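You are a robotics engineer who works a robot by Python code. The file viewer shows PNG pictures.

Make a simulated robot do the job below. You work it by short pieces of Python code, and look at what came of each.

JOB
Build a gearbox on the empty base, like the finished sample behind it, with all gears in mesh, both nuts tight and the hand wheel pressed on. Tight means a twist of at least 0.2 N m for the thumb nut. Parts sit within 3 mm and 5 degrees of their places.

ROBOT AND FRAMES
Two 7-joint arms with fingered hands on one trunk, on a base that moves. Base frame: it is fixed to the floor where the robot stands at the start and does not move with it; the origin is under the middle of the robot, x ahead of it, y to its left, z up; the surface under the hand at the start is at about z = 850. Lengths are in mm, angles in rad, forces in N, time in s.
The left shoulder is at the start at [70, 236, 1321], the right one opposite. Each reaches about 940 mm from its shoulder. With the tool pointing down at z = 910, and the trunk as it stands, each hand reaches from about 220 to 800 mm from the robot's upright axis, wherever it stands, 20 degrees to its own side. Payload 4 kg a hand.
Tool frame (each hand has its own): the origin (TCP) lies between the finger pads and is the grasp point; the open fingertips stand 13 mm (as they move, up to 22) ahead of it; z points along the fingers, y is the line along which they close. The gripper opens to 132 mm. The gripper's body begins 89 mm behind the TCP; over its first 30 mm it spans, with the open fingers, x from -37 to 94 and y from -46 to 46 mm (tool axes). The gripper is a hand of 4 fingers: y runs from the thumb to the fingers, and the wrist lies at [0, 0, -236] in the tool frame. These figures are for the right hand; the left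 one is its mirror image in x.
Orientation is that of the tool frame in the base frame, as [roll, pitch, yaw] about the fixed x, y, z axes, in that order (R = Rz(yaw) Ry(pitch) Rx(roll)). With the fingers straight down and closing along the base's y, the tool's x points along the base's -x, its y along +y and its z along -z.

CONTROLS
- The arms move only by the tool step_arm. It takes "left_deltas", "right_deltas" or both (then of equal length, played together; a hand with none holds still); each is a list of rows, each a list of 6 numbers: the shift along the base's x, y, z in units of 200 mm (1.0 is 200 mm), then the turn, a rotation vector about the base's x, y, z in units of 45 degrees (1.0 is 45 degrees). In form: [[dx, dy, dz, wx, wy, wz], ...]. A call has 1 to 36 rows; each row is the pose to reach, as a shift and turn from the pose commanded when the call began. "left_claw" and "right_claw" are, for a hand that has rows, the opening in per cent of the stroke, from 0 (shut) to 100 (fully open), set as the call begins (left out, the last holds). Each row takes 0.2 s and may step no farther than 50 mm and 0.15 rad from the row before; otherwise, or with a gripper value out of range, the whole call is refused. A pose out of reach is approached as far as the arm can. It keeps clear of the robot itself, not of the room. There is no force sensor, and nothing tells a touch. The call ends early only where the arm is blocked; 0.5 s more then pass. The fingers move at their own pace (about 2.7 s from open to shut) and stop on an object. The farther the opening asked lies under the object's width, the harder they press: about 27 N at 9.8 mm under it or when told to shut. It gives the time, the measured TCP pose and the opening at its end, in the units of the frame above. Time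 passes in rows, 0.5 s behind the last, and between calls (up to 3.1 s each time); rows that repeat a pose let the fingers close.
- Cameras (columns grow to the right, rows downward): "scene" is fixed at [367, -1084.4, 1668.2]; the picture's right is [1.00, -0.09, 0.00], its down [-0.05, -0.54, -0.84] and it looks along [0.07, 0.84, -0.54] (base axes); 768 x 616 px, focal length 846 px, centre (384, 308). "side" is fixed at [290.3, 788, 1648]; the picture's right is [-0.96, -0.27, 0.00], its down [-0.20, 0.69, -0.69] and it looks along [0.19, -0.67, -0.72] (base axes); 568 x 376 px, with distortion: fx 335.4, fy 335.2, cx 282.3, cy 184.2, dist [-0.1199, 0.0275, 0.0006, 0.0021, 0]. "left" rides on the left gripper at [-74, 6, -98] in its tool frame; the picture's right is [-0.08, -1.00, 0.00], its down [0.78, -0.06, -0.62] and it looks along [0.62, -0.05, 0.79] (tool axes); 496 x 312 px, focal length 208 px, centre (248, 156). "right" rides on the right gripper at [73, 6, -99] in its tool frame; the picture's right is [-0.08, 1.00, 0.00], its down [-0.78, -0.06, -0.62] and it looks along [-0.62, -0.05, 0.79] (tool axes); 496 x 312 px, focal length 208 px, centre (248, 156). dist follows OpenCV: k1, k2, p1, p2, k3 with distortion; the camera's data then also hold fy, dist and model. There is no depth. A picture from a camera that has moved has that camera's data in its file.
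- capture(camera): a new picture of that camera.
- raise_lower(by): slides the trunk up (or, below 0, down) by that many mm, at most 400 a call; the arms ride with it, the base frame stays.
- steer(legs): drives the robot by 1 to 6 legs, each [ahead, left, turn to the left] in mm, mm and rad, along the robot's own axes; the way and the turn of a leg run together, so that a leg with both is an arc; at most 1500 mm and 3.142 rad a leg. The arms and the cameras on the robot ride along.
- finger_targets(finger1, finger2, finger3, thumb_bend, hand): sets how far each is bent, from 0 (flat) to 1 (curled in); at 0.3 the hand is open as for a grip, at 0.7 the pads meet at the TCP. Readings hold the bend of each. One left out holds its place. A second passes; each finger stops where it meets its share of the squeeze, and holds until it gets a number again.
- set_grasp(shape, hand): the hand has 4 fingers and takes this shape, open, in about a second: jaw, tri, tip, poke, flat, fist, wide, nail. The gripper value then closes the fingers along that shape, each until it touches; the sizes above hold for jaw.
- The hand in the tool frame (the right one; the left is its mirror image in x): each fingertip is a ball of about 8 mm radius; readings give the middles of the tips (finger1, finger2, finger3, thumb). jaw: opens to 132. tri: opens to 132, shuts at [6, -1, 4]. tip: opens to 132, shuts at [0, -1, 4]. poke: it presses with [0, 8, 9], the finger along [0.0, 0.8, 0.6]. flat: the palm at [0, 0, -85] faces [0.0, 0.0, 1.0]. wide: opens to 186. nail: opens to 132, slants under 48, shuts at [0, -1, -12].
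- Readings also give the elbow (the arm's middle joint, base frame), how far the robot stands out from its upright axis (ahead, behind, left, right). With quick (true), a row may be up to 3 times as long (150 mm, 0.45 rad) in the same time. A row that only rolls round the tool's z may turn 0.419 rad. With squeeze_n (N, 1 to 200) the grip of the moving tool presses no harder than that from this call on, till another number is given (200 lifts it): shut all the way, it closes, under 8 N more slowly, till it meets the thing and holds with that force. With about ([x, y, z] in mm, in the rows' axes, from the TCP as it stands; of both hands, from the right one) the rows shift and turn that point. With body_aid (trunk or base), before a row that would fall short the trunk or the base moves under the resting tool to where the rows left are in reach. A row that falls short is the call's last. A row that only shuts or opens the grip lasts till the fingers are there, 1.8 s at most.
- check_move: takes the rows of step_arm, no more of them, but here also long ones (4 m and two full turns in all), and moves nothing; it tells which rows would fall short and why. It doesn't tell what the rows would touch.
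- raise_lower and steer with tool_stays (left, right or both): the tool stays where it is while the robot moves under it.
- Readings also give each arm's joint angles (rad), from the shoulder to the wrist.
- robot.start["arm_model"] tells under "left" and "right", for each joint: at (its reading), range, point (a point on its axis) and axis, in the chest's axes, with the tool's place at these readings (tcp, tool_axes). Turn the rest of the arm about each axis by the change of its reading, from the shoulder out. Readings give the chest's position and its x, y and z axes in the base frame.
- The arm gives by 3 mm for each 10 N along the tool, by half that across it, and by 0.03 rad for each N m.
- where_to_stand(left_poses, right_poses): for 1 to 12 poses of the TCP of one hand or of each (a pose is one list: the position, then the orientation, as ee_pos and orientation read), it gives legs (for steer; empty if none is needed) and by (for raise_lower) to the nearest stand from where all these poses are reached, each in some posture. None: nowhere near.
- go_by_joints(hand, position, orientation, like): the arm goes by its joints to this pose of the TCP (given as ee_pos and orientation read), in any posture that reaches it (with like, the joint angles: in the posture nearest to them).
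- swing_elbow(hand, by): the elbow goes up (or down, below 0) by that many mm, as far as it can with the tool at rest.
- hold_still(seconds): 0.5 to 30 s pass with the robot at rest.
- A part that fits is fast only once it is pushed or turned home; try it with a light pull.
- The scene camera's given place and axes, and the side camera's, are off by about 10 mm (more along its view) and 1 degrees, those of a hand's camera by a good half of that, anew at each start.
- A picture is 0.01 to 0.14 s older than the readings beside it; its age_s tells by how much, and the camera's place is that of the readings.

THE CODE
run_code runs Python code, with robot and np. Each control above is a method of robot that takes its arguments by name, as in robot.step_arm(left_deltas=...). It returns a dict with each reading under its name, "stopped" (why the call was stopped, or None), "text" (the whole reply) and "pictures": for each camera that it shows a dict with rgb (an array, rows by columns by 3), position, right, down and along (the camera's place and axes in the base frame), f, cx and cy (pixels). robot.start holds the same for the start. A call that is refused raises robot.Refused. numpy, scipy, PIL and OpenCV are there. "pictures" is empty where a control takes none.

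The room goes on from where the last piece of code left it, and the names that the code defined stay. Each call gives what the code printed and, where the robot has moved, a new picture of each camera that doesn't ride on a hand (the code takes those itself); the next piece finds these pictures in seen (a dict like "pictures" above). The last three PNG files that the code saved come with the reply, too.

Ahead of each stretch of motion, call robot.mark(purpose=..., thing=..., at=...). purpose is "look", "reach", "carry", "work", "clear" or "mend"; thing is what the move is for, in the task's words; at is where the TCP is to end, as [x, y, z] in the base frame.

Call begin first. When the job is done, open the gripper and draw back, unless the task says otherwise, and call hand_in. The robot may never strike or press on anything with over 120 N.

Request:
begin()

```text
The code runs in /workdir/runs/start0.
time: 0.0
left_ee_pos: [501.5, 411.2, 1213.6]
left_orientation: [-3.141, 0.0, 3.141]
left_finger_gap: 131.9
left_shape: jaw
left_bend: [0.3, 0.3, 0.3, 0.3]
left_fingertips: [[-22.6, 74.1, 4.7], [0.1, 74.1, 5.2], [23.4, 74.8, 5.5], [0.6, -76.0, 4.0]]
left_joint angles: [-0.333, 2.555, 0.187, 1.766, -0.993, 0.815, -2.414]
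left_elbow: [195.8, 421.9, 1588.2]
right_ee_pos: [563.7, -116.8, 1160.7]
right_orientation: [-3.139, -0.001, 3.141]
right_finger_gap: 131.9
right_shape: jaw
right_bend: [0.3, 0.3, 0.3, 0.3]
right_fingertips: [[23.0, 74.4, 5.4], [0.3, 73.7, 4.5], [-23.1, 72.9, 5.0], [0.7, -75.3, 4.9]]
right_joint angles: [2.096, 0.368, -1.904, 1.536, -1.461, 0.489, 1.114]
right_elbow: [364.1, -332.1, 1482.4]
trunk travel left (down, up): [-800.0, 140.0]
robot x, y, heading: [-1.1, -0.6, 0.0]
stands out: [616.0, 288.0, 502.0, 409.0]
chest position: [5.4, 1.8, 1319.9]
chest axes: [[1.0, 0.0, -0.0036], [0.0, 1.0, -0.0009], [0.0036, 0.0009, 1.0]]
at 0 s; pictures: scene, side
```

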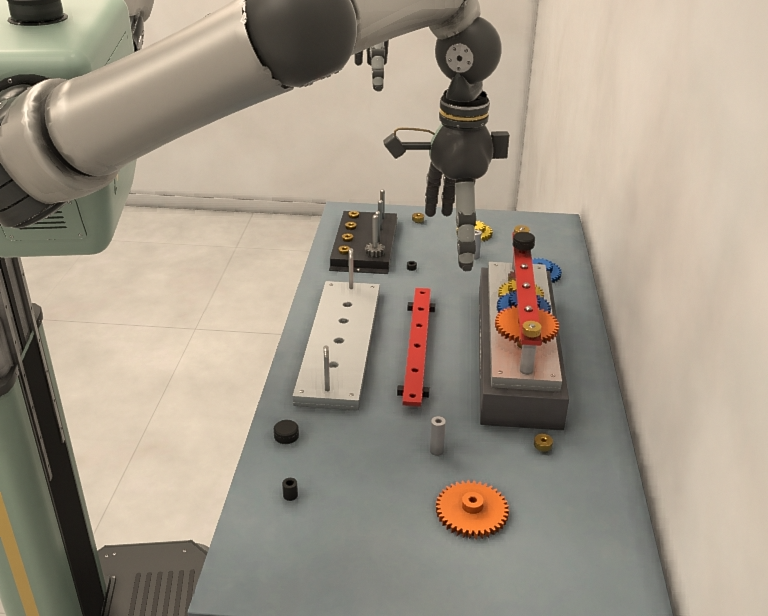

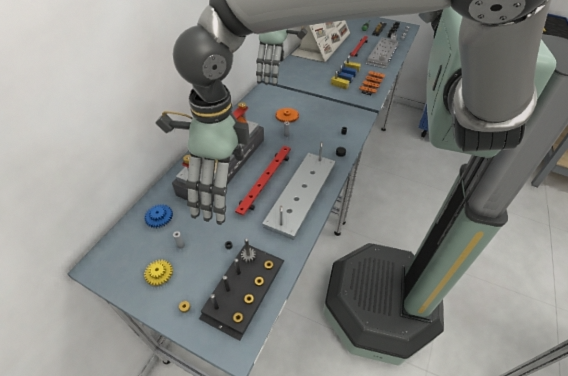

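```python
from PIL import Image
import cv2, json
print(robot.start.keys())
print(robot.start['arm_model'])
P={}
for c in ['scene','side','left','right']:
    r=robot.capture(camera=c)
    P[c]=r['pictures'][c]
    print(c,{k:v for k,v in P[c].items() if k!='rgb'})
def up(img,s,box=None):
    im=Image.fromarray(img)
    if box: im=im.crop(box)
    return im.resize((int(im.width*s),int(im.height*s)),Image.LANCZOS)
up(P['scene']['rgb'],3.5,(250,170,620,560)).save('a.png')
up(P['left']['rgb'],3).save('b.png')
up(P['right']['rgb'],3).save('c.png')
```

```text
dict_keys(['stopped', 'text', 'time', 'left_ee_pos', 'left_orientation', 'left_finger_gap', 'left_shape', 'left_bend', 'left_fingertips', 'left_joint angles', 'left_elbow', 'right_ee_pos', 'right_orientation', 'right_finger_gap', 'right_shape', 'right_bend', 'right_fingertips', 'right_joint angles', 'right_elbow', 'trunk travel left (down, up)', 'robot x, y, heading', 'stands out', 'chest position', 'chest axes', 'pictures', 'arm_model'])
{'left': {'at': [-0.33266, 2.55534, 0.18675, 1.76662, -0.99239, 0.81472, -2.41449], 'range': [[-1.15192, 2.96706], [-0.40143, 2.56563], [-2.56563, 2.56563], [0.03491, 2.51327], [-1.46608, 1.46608], [-2.00713, 2.00713], [-3.00197, 3.00197]], 'point': [[65.3, 161.1, 0.7], [65.3, 234.3, 0.7], [93.3, 291.9, 82.9], [189.0, 421.4, 267.8], [453.2, 364.9, 187.2], [491.5, 407.6, 133.6], [491.8, 407.7, 78.6]], 'axis': [[0.0, -1.0, -0.0009], [0.9463, 0.0003, -0.3232], [-0.2692, -0.5525, -0.7888], [0.0, 0.8191, -0.5737], [-0.4514, -0.5119, -0.7309], [-0.7472, 0.6646, -0.0041], [-0.0063, -0.001, 1.0]], 'slides': [False, False, False, False, False, False, False], 'tcp': [493.0, 407.9, -102.7], 'tool_axes': [[-1.0, -0.0001, -0.0063], [-0.0001, 1.0, 0.001], [0.0063, 0.001, -1.0]]}, 'right': {'at': [2.09649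, 0.36774, -1.90398, 1.53589, -1.46102, 0.48922, 1.11317], 'range': [[-1.15192, 2.96706], [-0.40143, 2.56563], [-2.56563, 2.56563], [0.03491, 2.51327], [-1.46608, 1.46608], [-2.00713, 2.00713], [-3.00197, 3.00197]], 'point': [[65.3, -163.4, 0.4], [65.3, -236.7, 0.3], [149.2, -274.2, 49.4], [359.5, -334.0, 160.4], [520.4, -102.8, 149.1], [553.9, -119.1, 80.0], [554.2, -119.1, 25.0]], 'axis': [[0.0, -1.0, -0.0009], [0.5049, 0.0008, -0.8631], [0.8054, -0.3599, 0.4709], [-0.3757, 0.3044, 0.8753], [0.789, -0.3904, 0.4744], [0.442, 0.897, 0.0031], [0.0059, 0.0005, -1.0]], 'slides': [False, False, False, False, False, False, False], 'tcp': [555.3, -119.0, -156.3], 'tool_axes': [[-1.0, 0.0002, -0.0059], [0.0002, 1.0, 0.0005], [0.0059, 0.0005, -1.0]]}}
scene {'position': array([  367. , -1084.4,  1668.2]), 'right': array([ 0.9962, -0.087 ,  0.    ]), 'down': array([-0.0469, -0.537 , -0.8423]), 'along': array([ 0.0733,  0.8391, -0.5391]), 'f': 846.2, 'cx': 384.0, 'cy': 308.0, 'age_s': 0.057}
side {'position': array([ 290.3,  788. , 1648. ]), 'right': array([-0.9619, -0.2734,  0.    ]), 'down': array([-0.1974,  0.6945, -0.6918]), 'along': array([ 0.1891, -0.6655, -0.7221]), 'f': 335.4, 'cx': 282.3, 'cy': 184.2, 'fy': 335.2, 'dist': array([-0.1199,  0.0275,  0.0006,  0.0021,  0.    ]), 'model': 'radial', 'age_s': 0.109}
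left {'position': array([ 575.9,  416.9, 1310.8]), 'right': array([ 0.0779, -0.997 ,  0.0026]), 'down': array([-0.7838, -0.0597,  0.6182]), 'along': array([-0.6161, -0.0502, -0.786 ]), 'f': 207.9, 'cx': 248.0, 'cy': 156.0, 'age_s': 0.029}
right {'position': array([ 490.4, -111.9, 1257.4]), 'right': array([ 0.0774,  0.997 , -0.0012]), 'down': array([ 0.7857, -0.0602,  0.6157]), 'along': array([ 0.6138, -0.0486, -0.7879]), 'f': 207.9, 'cx': 248.0, 'cy': 156.0, 'age_s': 0.026}
at 0 s; pictures: a.png, b.png, c.png
```

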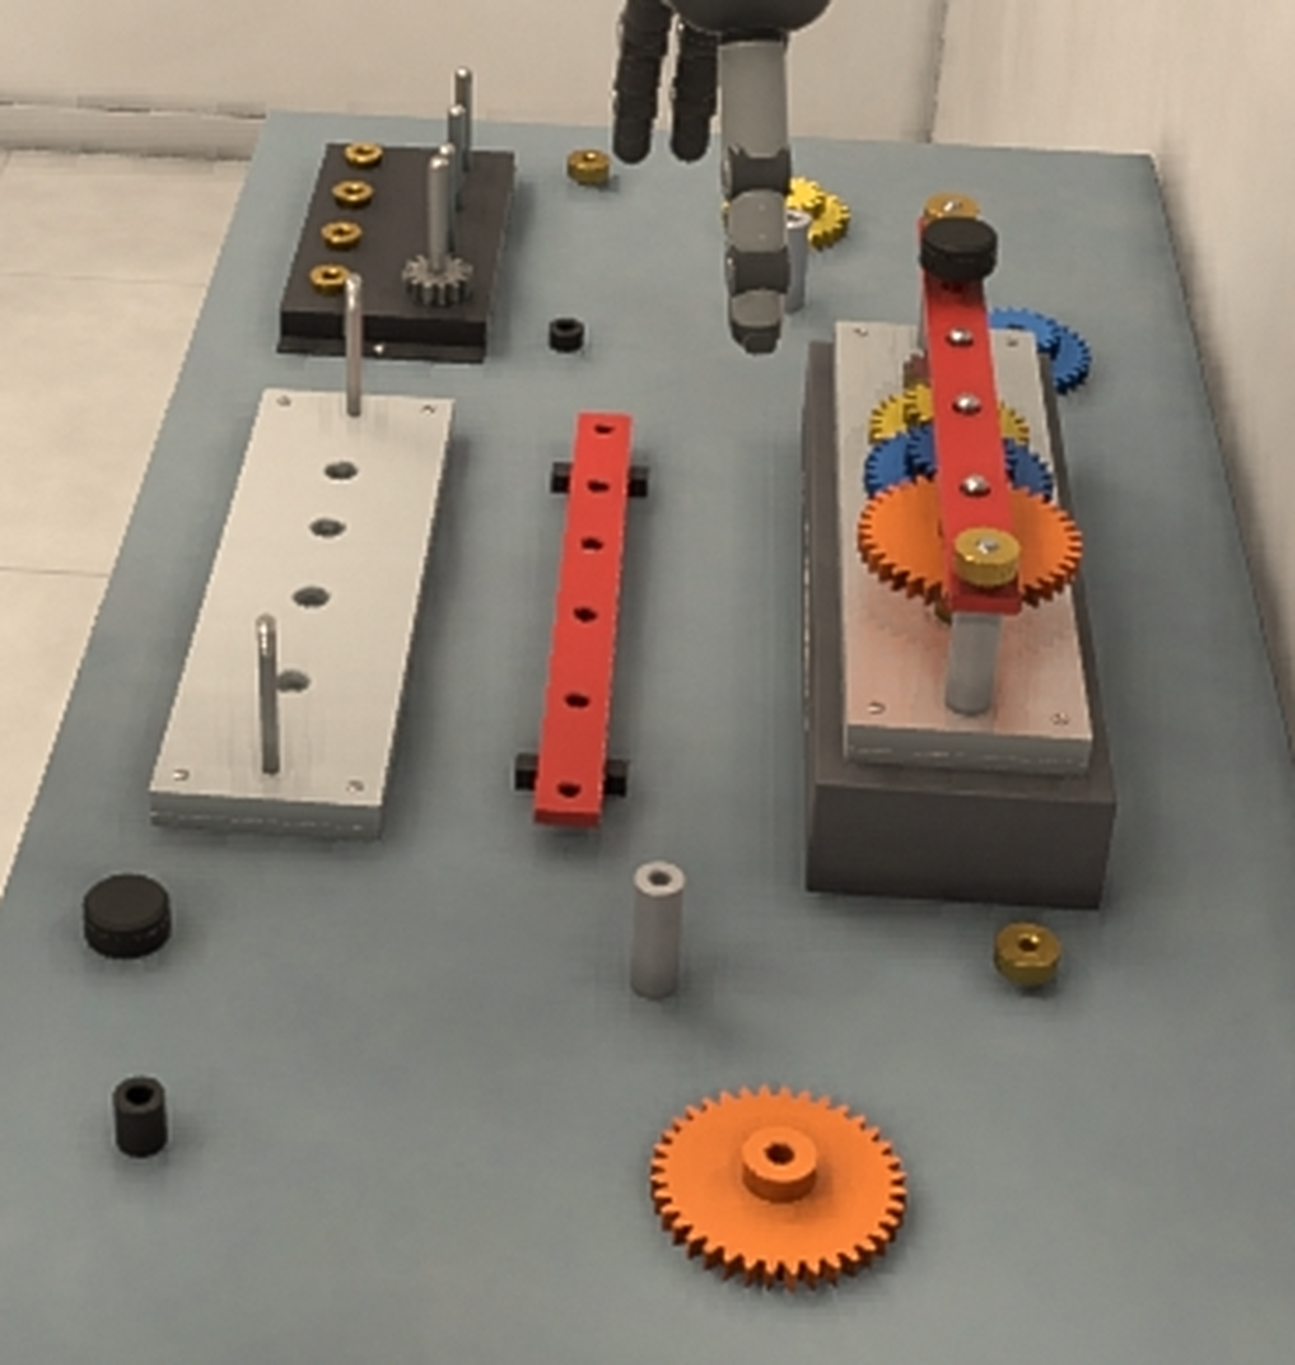

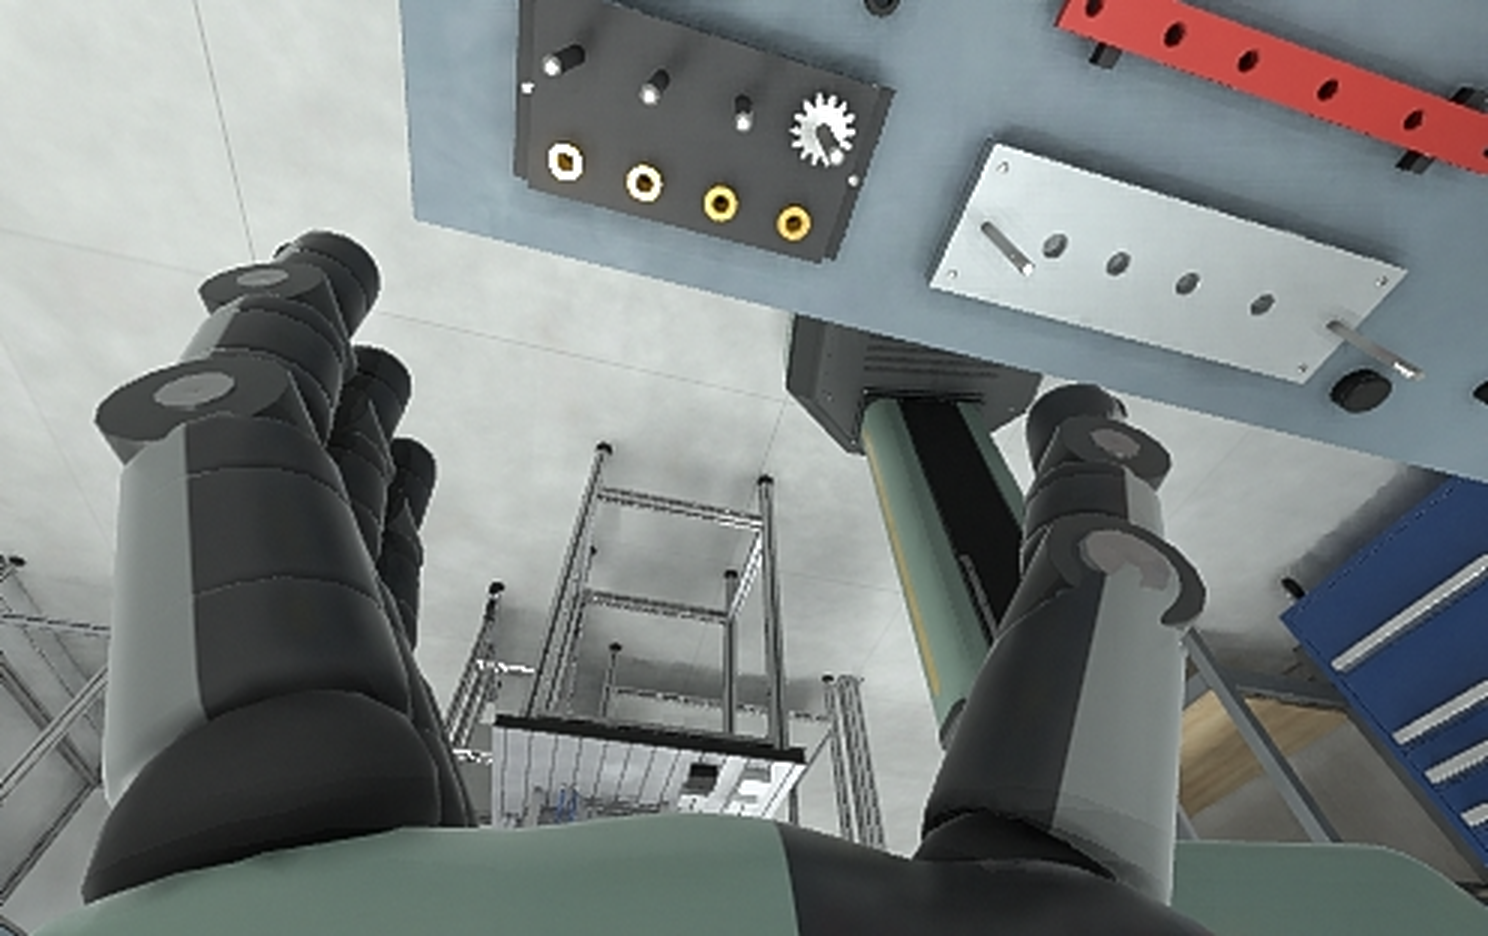

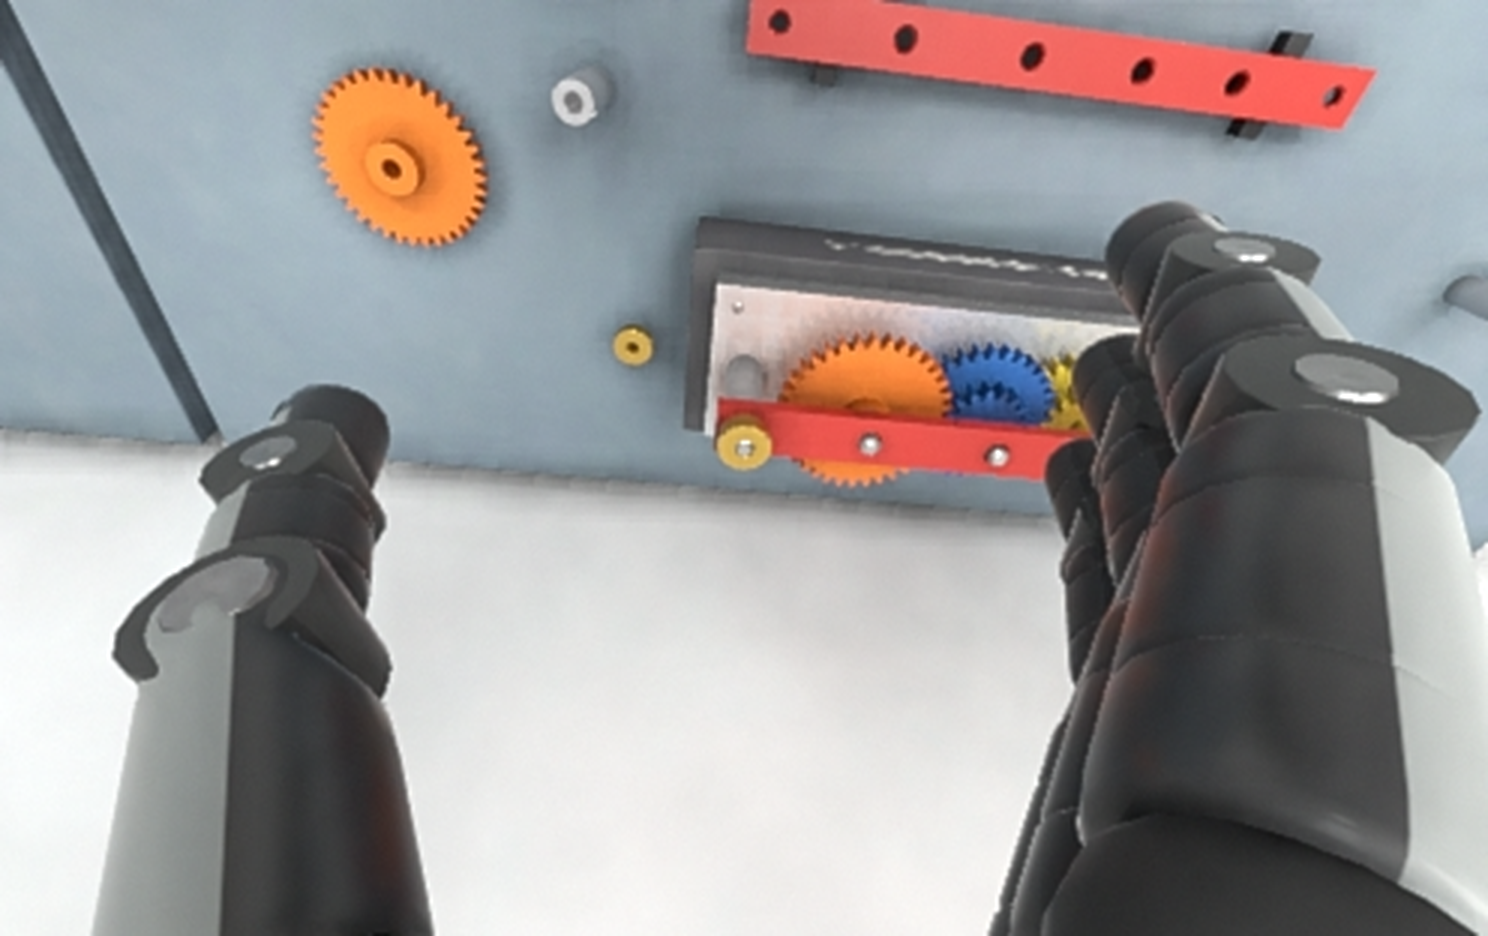

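```python
def cap(c,n=6):
    ims=[];
    for i in range(n):
        p=robot.capture(camera=c)['pictures'][c]
        ims.append(p['rgb'].astype(np.float32))
    p=dict(p); p['f32']=np.mean(ims,0); p['rgb']=np.clip(p['f32']+.5,0,255).astype(np.uint8)
    return p
import time
t=time.time()
P0={c:cap(c) for c in ['scene','side','left','right']}
print(time.time()-t, robot.capture(camera='side')['text'])
up(P0['side']['rgb'],5,(120,80,370,350)).save('a.png')
up(P0['scene']['rgb'],7,(460,210,600,440)).save('b.png')
up(P0['scene']['rgb'],9,(310,175,450,300)).save('c.png')
```

```text
9.73978853225708 taken
at 0 s; pictures: a.png, b.png, c.png
```

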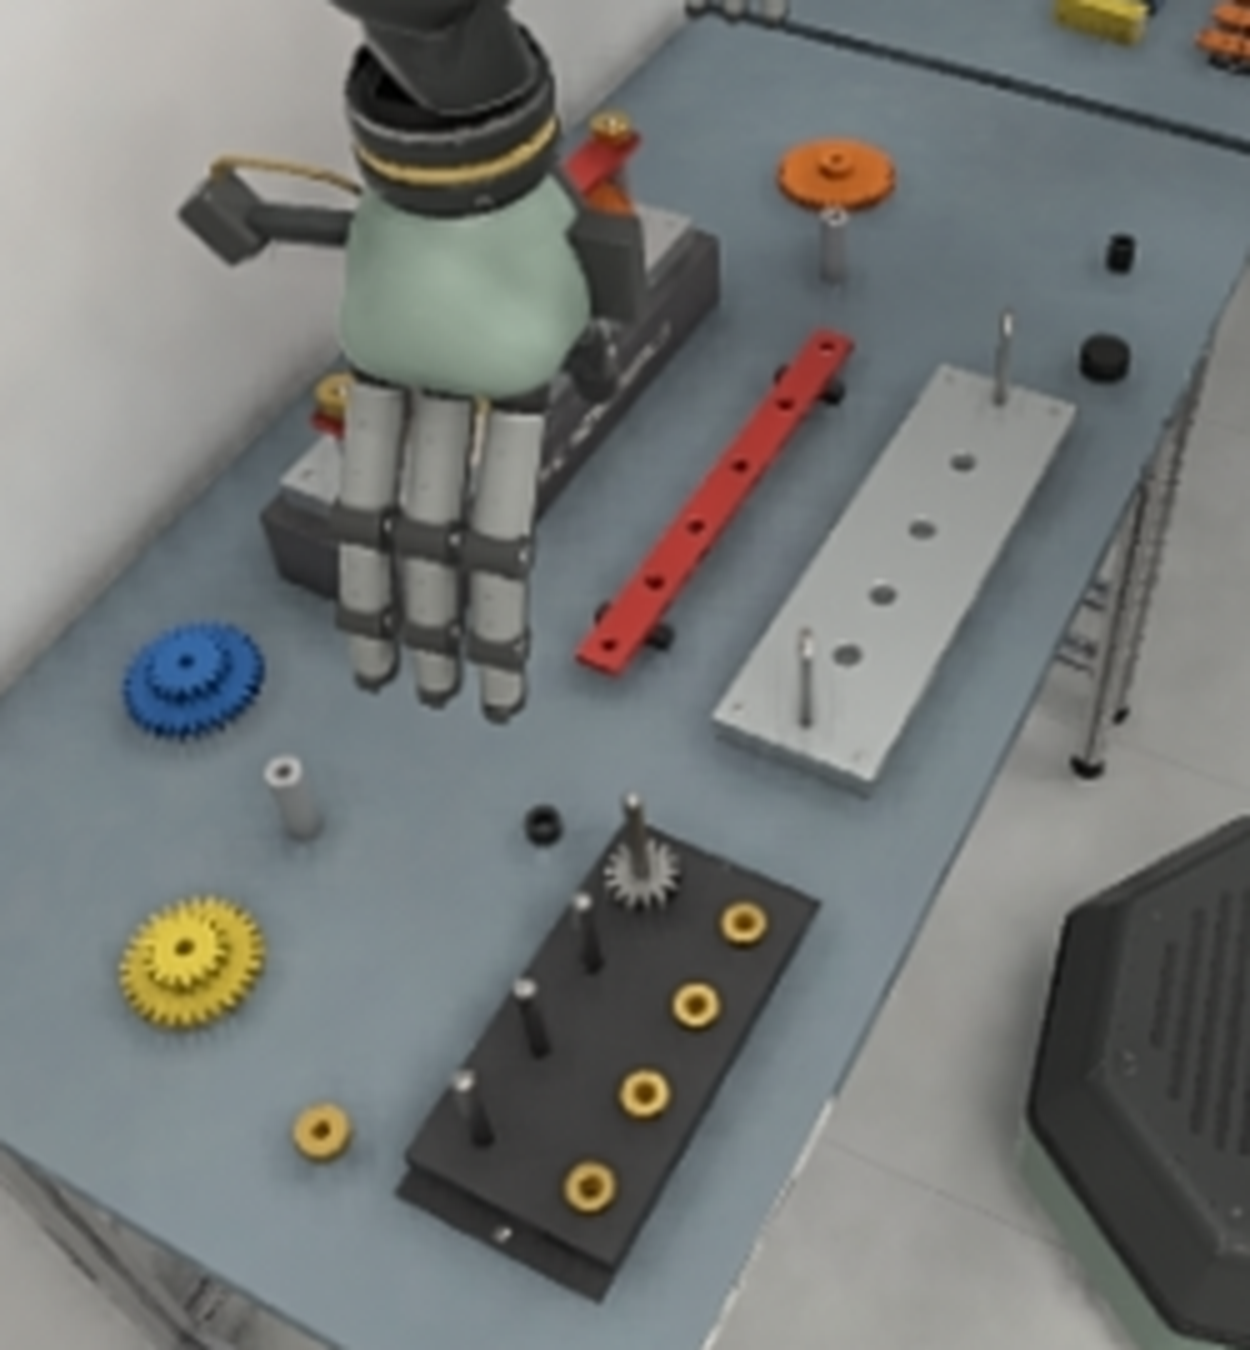

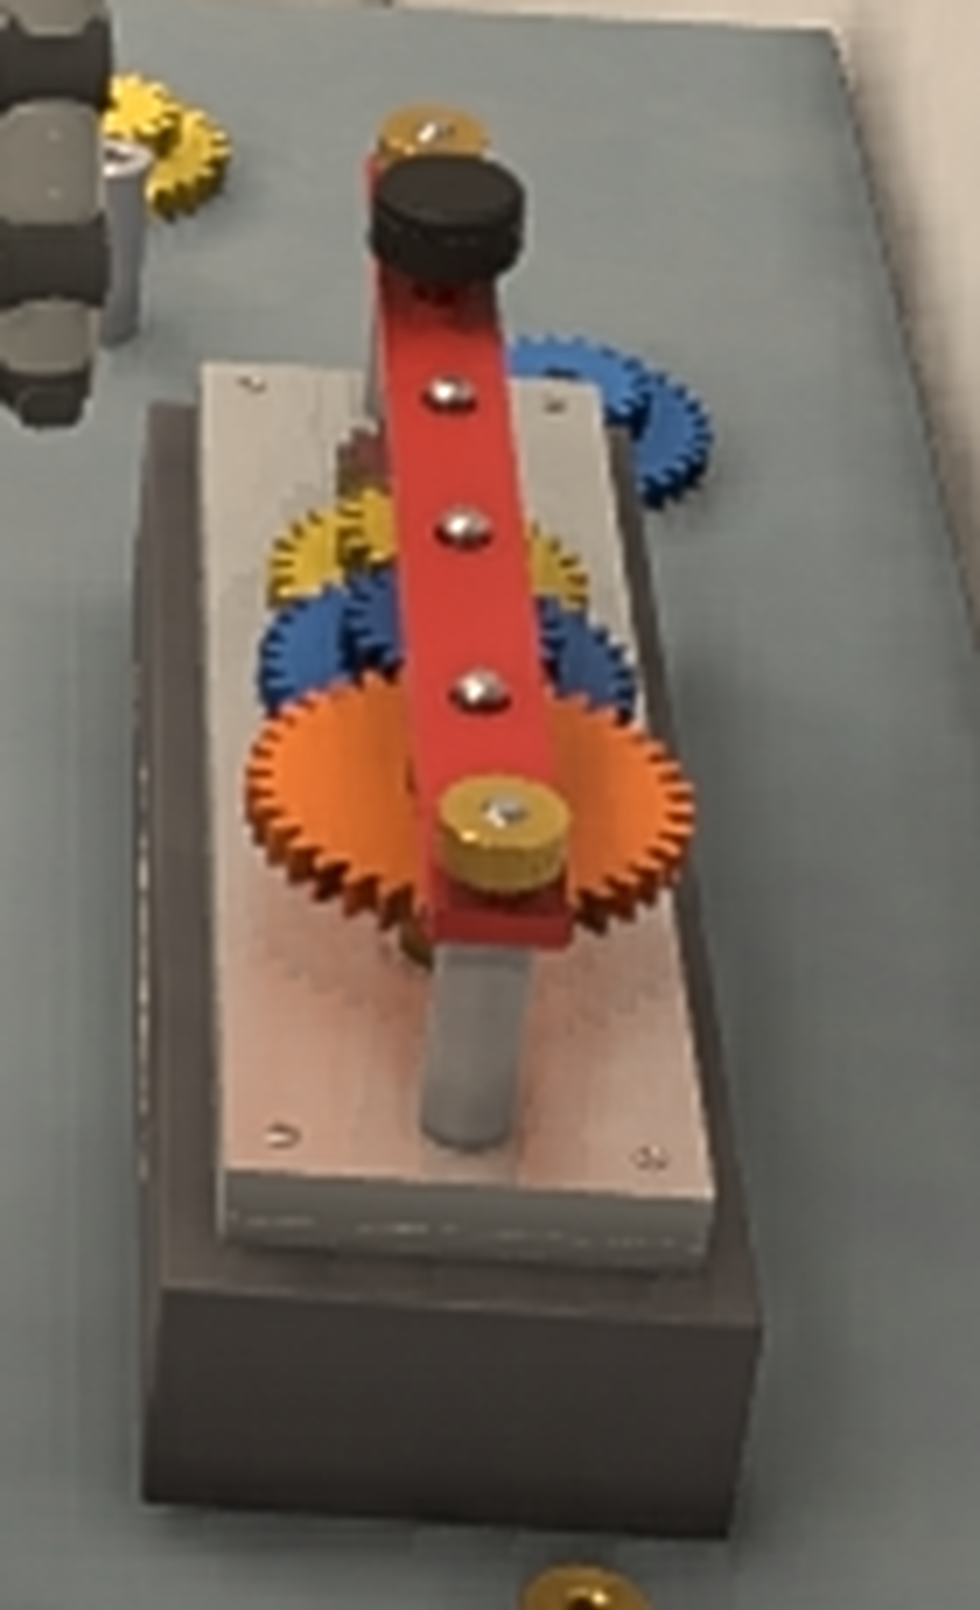

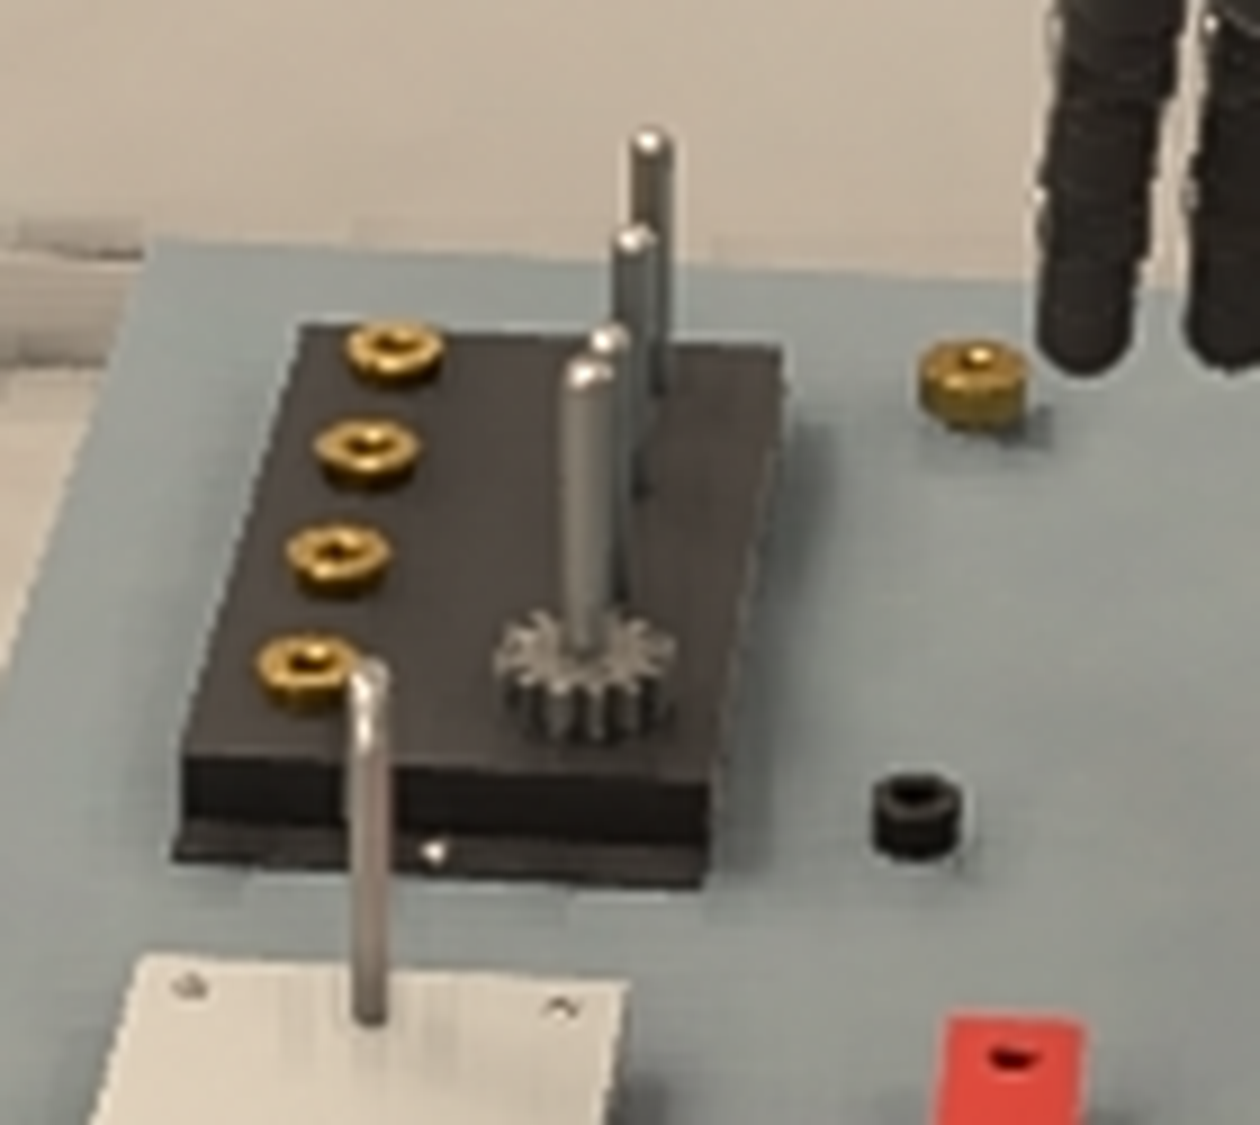

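```python
r=robot.capture(camera='right'); print(r.keys()); 
for i in range(3):
    p=robot.capture(camera='right')['pictures']['right']; print(p['position'],p['along'],p['right'])
print({k:list(v.keys()) for k,v in robot.start['pictures'].items()})
print([m for m in dir(robot) if not m.startswith('_')])
lib=r'''
import numpy as np, cv2
from PIL import Image, ImageDraw
from scipy.spatial.transform import Rotation as Rot
from scipy.optimize import least_squares
from scipy.ndimage import map_coordinates, gaussian_filter
A=np.array
def camRt(p):
    R=np.stack([p['right'],p['down'],p['along']],1)
    U,S,Vt=np.linalg.svd(R); return U@Vt, A(p['position'],float)
class Cam:
    def __init__(s,p,off=None,R=None,t=None):
        s.p=p; R0,t0=camRt(p)
        if R is not None: R0,t0=R,t
        if off is not None:
            t0=t0+R0@off[:3]; R0=R0@Rot.from_rotvec(off[3:6]).as_matrix()
        s.R,s.t=R0,t0
        s.fx=p['f']; s.fy=p.get('fy',p['f']); s.cx=p['cx']; s.cy=p['cy']; s.d=p.get('dist',None)
    def dist(s,x,y):
        if s.d is None: return x,y
        k1,k2,p1,p2,k3=s.d; r2=x*x+y*y; g=1+k1*r2+k2*r2*r2+k3*r2**3
        return x*g+2*p1*x*y+p2*(r2+2*x*x), y*g+p1*(r2+2*y*y)+2*p2*x*y
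    def proj(s,X):
        Xc=(A(X,float)-s.t)@s.R
        x,y=s.dist(Xc[...,0]/Xc[...,2],Xc[...,1]/Xc[...,2])
        return np.stack([s.fx*x+s.cx,s.fy*y+s.cy],-1)
    def ray(s,uv):
        uv=A(uv,float); xd=(uv[...,0]-s.cx)/s.fx; yd=(uv[...,1]-s.cy)/s.fy; x,y=xd.copy(),yd.copy()
        if s.d is not None:
            for i in range(20):
                a,b=s.dist(x,y); x=x+xd-a; y=y+yd-b
        d=np.stack([x,y,np.ones_like(x)],-1)@s.R.T
        return d/np.linalg.norm(d,axis=-1,keepdims=True)
    def onz(s,uv,z):
        d=s.ray(uv); return s.t+d*((z-s.t[2])/d[...,2])[...,None]
def tri(cs,uvs):
    M=np.zeros((3,3)); b=np.zeros(3)
    for c,uv in zip(cs,uvs):
        d=c.ray(uv); Q=np.eye(3)-np.outer(d,d); M+=Q; b+=Q@c.t
    return np.linalg.solve(M,b)
def zoom(p,box,s,pts=None,curves=None,grid=10,gamma=1.0):
    img=p['rgb'] if isinstance(p,dict) else p
    if gamma!=1: img=(255*(img/255.)**gamma).astype(np.uint8)
    box=[int(round(v)) for v in box]
    im=Image.fromarray(img).crop(box); im=im.resize((int(im.width*s),int(im.height*s)),Image.BICUBIC)
    d=ImageDraw.Draw(im)
    if grid:
        for x in range((box[0]//grid+1)*grid,box[2],grid):
            X=(x-box[0])*s; d.line([X,0,X,6],fill=(255,0,255)); d.text((X+2,6),str(x),fill=(255,0,255))
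        for y in range((box[1]//grid+1)*grid,box[3],grid):
            Y=(y-box[1])*s; d.line([0,Y,6,Y],fill=(255,0,255)); d.text((8,Y-5),str(y),fill=(255,0,255))
    if curves is not None:
        for c in curves:
            q=(A(c)-box[:2])*s
            for x,y in q: d.ellipse([x-1,y-1,x+1,y+1],fill=(0,255,0))
    if pts is not None:
        for x,y in pts:
            x=(x-box[0])*s;y=(y-box[1])*s; d.line([x-5,y,x+5,y],fill=(255,0,0)); d.line([x,y-5,x,y+5],fill=(255,0,0))
    return im
def tile(ims,nc):
    w=max(i.width for i in ims);h=max(i.height for i in ims);nr=(len(ims)+nc-1)//nc
    o=Image.new('RGB',(w*nc,h*nr))
    for k,i in enumerate(ims): o.paste(i,((k%nc)*w,(k//nc)*h))
    return o
def circ(c,r,n=48,ax=None,a0=0,a1=360):
    a=np.radians(np.linspace(a0,a1,n,endpoint=(a1-a0)<360)); P=np.stack([np.cos(a),np.sin(a),0*a],1)*r
    if ax is not None:
        ax=A(ax,float)/np.linalg.norm(ax); v=np.cross([0,0,1],ax); sn=np.linalg.norm(v)
        if sn>1e-9: P=P@Rot.from_rotvec(v/sn*np.arctan2(sn,ax[2])).as_matrix().T
    return P+A(c,float)
'''
open('lib.py','w').write(lib); exec(lib)
def S(x,y): return (250+x/3.5,170+y/3.5)
def S7(x,y): return (460+x/7,210+y/7)
def S9(x,y): return (310+x/9,175+y/9)
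def D(x,y): return (120+x/5,80+y/5)
def H(x,y): return (x/3,y/3)
obs0={
'h1':dict(scene=S(341,470),side=D(847,655),left=H(1055,245)),
'h2':dict(scene=S(327,527),side=D(883,595),left=H(1117,263)),
'h3':dict(scene=S(311,596),side=D(922,529),left=H(1187,283)),
'h4':dict(scene=S(292,681),side=D(963,463),left=H(1262,304)),
'cNL':dict(scene=S(264,390),side=D(874,780),left=H(930,285)),
'cFL':dict(scene=S(455,399),side=D(713,716),left=H(995,141)),
'cFR':dict(scene=S(383,805),side=D(944,365),left=H(1407,270)),
'cNR':dict(scene=S(151,791),side=D(1077,405),left=H(1305,382)),
'r0':dict(scene=S(604,428),side=D(609,645),left=H(1094,6),right=H(1333,95)),
'r1':dict(scene=S(598,485),side=D(654,582),left=H(1174,34),right=H(1237,83)),
'r2':dict(scene=S(591,543),side=D(696,526),left=H(1247,60),right=H(1142,70)),
'r3':dict(scene=S(585,613),side=D(740,466),left=H(1327,90),right=H(1031,56)),
'r4':dict(scene=S(577,700),side=D(785,404),left=H(1413,120),right=H(905,38)),
'r5':dict(scene=S(569,790),side=D(827,346),right=H(779,21)),
'b1':dict(scene=S9(309,663),side=D(744,922),left=H(793,223)),
'b2':dict(scene=S9(338,551),side=D(696,1004),left=H(720,203)),
'b3':dict(scene=S9(367,446),side=D(645,1093),left=H(644,183)),
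'b4':dict(scene=S9(396,346),side=D(590,1186),left=H(565,161)),
's1':dict(scene=S9(589,372),side=D(632,800),left=H(836,158)),
's2':dict(scene=S9(608,340),side=D(582,902),left=H(743,121)),
's3':dict(scene=S9(634,238),side=D(525,989),left=H(649,95)),
's4':dict(scene=S9(651,143),side=D(463,1081),left=H(552,67)),
'orange':dict(scene=S(778,1154),side=D(836,160),right=H(392,168)),
'postR':dict(scene=S(659,878),side=D(834,216),right=H(573,102)),
'nutR':dict(scene=S(1028,944),right=H(632,347)),
'nutL':dict(scene=S9(974,358),side=D(321,1130)),
'postL':dict(scene=S7(120,157),side=D(283,771)),
'blue':dict(scene=S7(562,375),side=D(186,661)),
'spS':dict(scene=S9(915,793),side=D(543,821)),
'spL':dict(scene=S(139,1094),side=D(1121,243)),
'wheel':dict(scene=S(127,901),side=D(1105,351),left=H(1366,392)),
'studL':dict(scene=S9(369,675),side=D(806,634),left=H(1029,270)),
'studR':dict(scene=S(265,622),side=D(1007,314),left=H(1417,376)),
'studLb':dict(scene=S9(370,1018),side=D(805,722),left=H(988,228)),
'studRb':dict(scene=S(271,767),side=D(1000,401),left=H(1333,326)),
'smpNutR':dict(scene=S7(503,812),side=D(611,123),right=H(744,448)),
'smpNutL':dict(scene=S7(433,131),side=D(340,388)),
'smpS4':dict(scene=S7(480,688),right=H(870,444)),
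'smpS3':dict(scene=S7(464,524),right=H(997,455)),
'smpC':dict(scene=S7(223,1170),side=D(692,220),right=H(716,283)),
}
names=list(obs0); cn=['scene','side','left','right']
X0=A([tri([Cam(P0[c]) for c in obs0[n]],list(obs0[n].values())) for n in names])
def res(x):
    cs={c:Cam(P0[c],x[6*i:6*i+6]) for i,c in enumerate(cn)}; X=x[24:].reshape(-1,3); o=[]
    for n,Xn in zip(names,X):
        for c,uv in obs0[n].items(): o+=list((cs[c].proj(Xn)-uv)/0.4)
    for i,c in enumerate(cn):
        k=1 if i<2 else .55
        o+=list(x[6*i:6*i+3]/(A([6,6,10])*k))+list(x[6*i+3:6*i+6]/(0.012*k))
    return A(o)
sol=least_squares(res,np.r_[np.zeros(24),X0.ravel()],loss='soft_l1',x_scale='jac')
OFF={c:sol.x[6*i:6*i+6] for i,c in enumerate(cn)}
np.set_printoptions(precision=3,suppress=True,linewidth=170)
for c in cn: print(c,OFF[c])
L=dict(zip(names,sol.x[24:].reshape(-1,3)))
for n in names: print(n,L[n].round(1),[ (c,(Cam(P0[c],OFF[c]).proj(L[n])-uv).round(1).tolist()) for c,uv in obs0[n].items()])
```

```text
dict_keys(['stopped', 'text', 'taken', 'pictures'])
[ 490.4 -111.9 1257.4] [ 0.6138 -0.0486 -0.7879] [ 0.0774  0.997  -0.0012]
[ 490.4 -111.9 1257.4] [ 0.6138 -0.0486 -0.7879] [ 0.0774  0.997  -0.0012]
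[ 490.4 -111.9 1257.4] [ 0.6138 -0.0486 -0.7879] [ 0.0774  0.997  -0.0012]
{'scene': ['position', 'right', 'down', 'along', 'f', 'cx', 'cy', 'age_s', 'rgb'], 'right': ['position', 'right', 'down', 'along', 'f', 'cx', 'cy', 'age_s', 'rgb'], 'left': ['position', 'right', 'down', 'along', 'f', 'cx', 'cy', 'age_s', 'rgb'], 'side': ['position', 'right', 'down', 'along', 'f', 'cx', 'cy', 'fy', 'dist', 'model', 'age_s', 'rgb']}
['Refused', 'start']
scene [  1.002   2.133 -11.562  -0.003   0.013  -0.006]
side [-0.107  2.149  6.203 -0.008  0.011  0.001]
left [ 1.235  4.566 -1.106 -0.011  0.002  0.01 ]
right [ 3.49   0.423  8.566 -0.003  0.003 -0.   ]
h1 [431.8 173.9 861.6] [('scene', [0.1, 0.1]), ('side', [-0.2, -0.0]), ('left', [-0.0, 0.2])]
h2 [421.9 122.5 861.4] [('scene', [0.1, 0.0]), ('side', [-0.0, 0.1]), ('left', [0.0, 0.2])]
h3 [411.   62.8 862.2] [('scene', [0.1, 0.0]), ('side', [-0.0, 0.2]), ('left', [0.1, 0.1])]
h4 [398.8  -4.1 862.1] [('scene', [-0.1, 0.0]), ('side', [-0.2, -0.1]), ('left', [-0.0, 0.0])]
cNL [395.5 256.7 861. ] [('scene', [-0.0, 0.1]), ('side', [-0.4, 0.1]), ('left', [0.0, 0.3])]
cFL [495.7 239.4 861.4] [('scene', [-0.0, 0.0]), ('side', [-0.5, 0.2]), ('left', [0.1, 0.2])]
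cFR [433.1 -96.8 862.2] [('scene', [-0.7, -0.0]), ('side', [-0.5, -0.2]), ('left', [0.0, -0.4])]
cNR [334.5 -80.8 863.3] [('scene', [0.0, 0.0]), ('side', [-0.1, -0.2]), ('left', [-0.1, 0.1])]
r0 [570.3 205.  861.5] [('scene', [-0.2, -0.1]), ('side', [0.1, -0.0]), ('left', [-0.1, -0.1]), ('right', [-0.1, 0.1])]
r1 [560.5 150.9 861.5] [('scene', [0.0, -0.1]), ('side', [0.1, 0.2]), ('left', [0.0, 0.0]), ('right', [-0.1, -0.0])]
r2 [550.6  98.7 861.2] [('scene', [0.3, 0.1]), ('side', [-0.1, 0.2]), ('left', [0.1, 0.2]), ('right', [0.1, -0.0])]
r3 [539.5  38.9 861.6] [('scene', [0.0, 0.2]), ('side', [-0.1, 0.1]), ('left', [0.3, -0.2]), ('right', [0.3, -0.3])]
r4 [527.2 -27.8 861.6] [('scene', [-0.1, -0.0]), ('side', [0.1, -0.0]), ('left', [-0.0, -0.0]), ('right', [-0.0, 0.1])]
r5 [515.2 -92.4 862. ] [('scene', [-0.2, -0.1]), ('side', [-0.0, 0.3]), ('right', [-0.1, 0.2])]
b1 [436.8 366.7 868.6] [('scene', [0.0, -0.0]), ('side', [-0.0, 0.1]), ('left', [0.1, 0.0])]
b2 [446.4 418.2 868.5] [('scene', [0.1, -0.0]), ('side', [0.0, 0.1]), ('left', [0.1, 0.1])]
b3 [455.8 469.8 868.1] [('scene', [0.0, -0.0]), ('side', [0.0, 0.0]), ('left', [0.0, -0.0])]
b4 [465.8 521.1 867.9] [('scene', [-0.0, -0.0]), ('side', [-0.0, 0.0]), ('left', [0.0, -0.0])]
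s1 [496.1 355.8 942.7] [('scene', [-0.3, -0.1]), ('side', [0.1, -0.0]), ('left', [0.0, -0.4])]
s2 [506.1 407.5 923.9] [('scene', [0.3, 0.1]), ('side', [-0.2, -0.1]), ('left', [-0.1, 0.4])]
s3 [515.6 459.1 923.8] [('scene', [-0.2, 0.0]), ('side', [-0.1, -0.1]), ('left', [0.0, -0.0])]
s4 [524.9 510.  923.4] [('scene', [0.1, -0.0]), ('side', [0.3, -0.0]), ('left', [-0.1, -0.0])]
orange [ 566.7 -316.1  863.8] [('scene', [0.0, -0.0]), ('side', [0.2, 0.0]), ('right', [0.0, 0.0])]
postR [ 538.  -196.2  898.4] [('scene', [0.0, -0.0]), ('side', [0.0, 0.1]), ('right', [-0.0, 0.0])]
nutR [ 692.3 -201.7  857.2] [('scene', [-0.0, 0.0]), ('right', [0.0, 0.0])]
nutL [604.6 528.6 856.1] [('scene', [0.0, -0.0]), ('side', [0.0, 0.0])]
postL [698.9 363.1 896.5] [('scene', [-0.0, 0.0]), ('side', [-0.1, -0.0])]
blue [811.1 289.1 863.5] [('scene', [0.0, -0.0]), ('side', [0.0, 0.0])]
spS [565.9 327.7 852.7] [('scene', [0.0, -0.0]), ('side', [0.0, 0.0])]
spL [ 329.3 -267.4  866.1] [('scene', [0.1, -0.0]), ('side', [0.2, 0.0])]
wheel [ 324.3 -147.   858.6] [('scene', [0.2, 0.1]), ('side', [-0.1, 0.0]), ('left', [-0.1, 0.6])]
studL [441.8 227.4 942. ] [('scene', [-0.1, -0.0]), ('side', [0.2, -0.4]), ('left', [-0.1, -0.3])]
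studR [386.4 -69.1 942.1] [('scene', [0.1, -0.0]), ('side', [0.5, -0.4]), ('left', [-0.1, -0.1])]
studLb [441.5 227.5 862.3] [('scene', [-0.0, -0.0]), ('side', [0.3, -0.3]), ('left', [-0.2, -0.3])]
studRb [386.5 -69.1 864.2] [('scene', [-0.3, -0.0]), ('side', [-0.2, -0.2]), ('left', [-0.0, -0.3])]
smpNutR [ 678.6 -122.5 1002. ] [('scene', [0.1, -0.1]), ('side', [-0.1, -0.1]), ('right', [-0.0, -0.2])]
smpNutL [ 733.9  174.1 1001.6] [('scene', [0.1, -0.1]), ('side', [0.2, 0.1])]
smpS4 [690.6 -58.  989.7] [('scene', [-0.1, 0.0]), ('right', [0.0, 0.1])]
smpS3 [703.    8.9 989.5] [('scene', [-0.1, 0.1]), ('right', [0.0, 0.1])]
smpC [ 625.3 -133.5  922.2] [('scene', [0.2, -0.0]), ('side', [0.4, -0.0]), ('right', [0.1, -0.1])]
at 0 s; pictures: none, as the robot has not moved
```

```python
print(robot.start['pictures']['right']['position'],robot.start['pictures']['left']['position'])
zoom(P0['left'],(165,0,305,95),10).save('a.png')
zoom(P0['left'],(300,35,490,145),8).save('b.png')
zoom(P0['scene'],(325,200,425,280),14,gamma=.7).save('c.png')
```

```text
[ 490.4 -111.9 1257.4] [ 575.9  416.9 1310.8]
at 0 s; pictures: a.png, b.png, c.png
```

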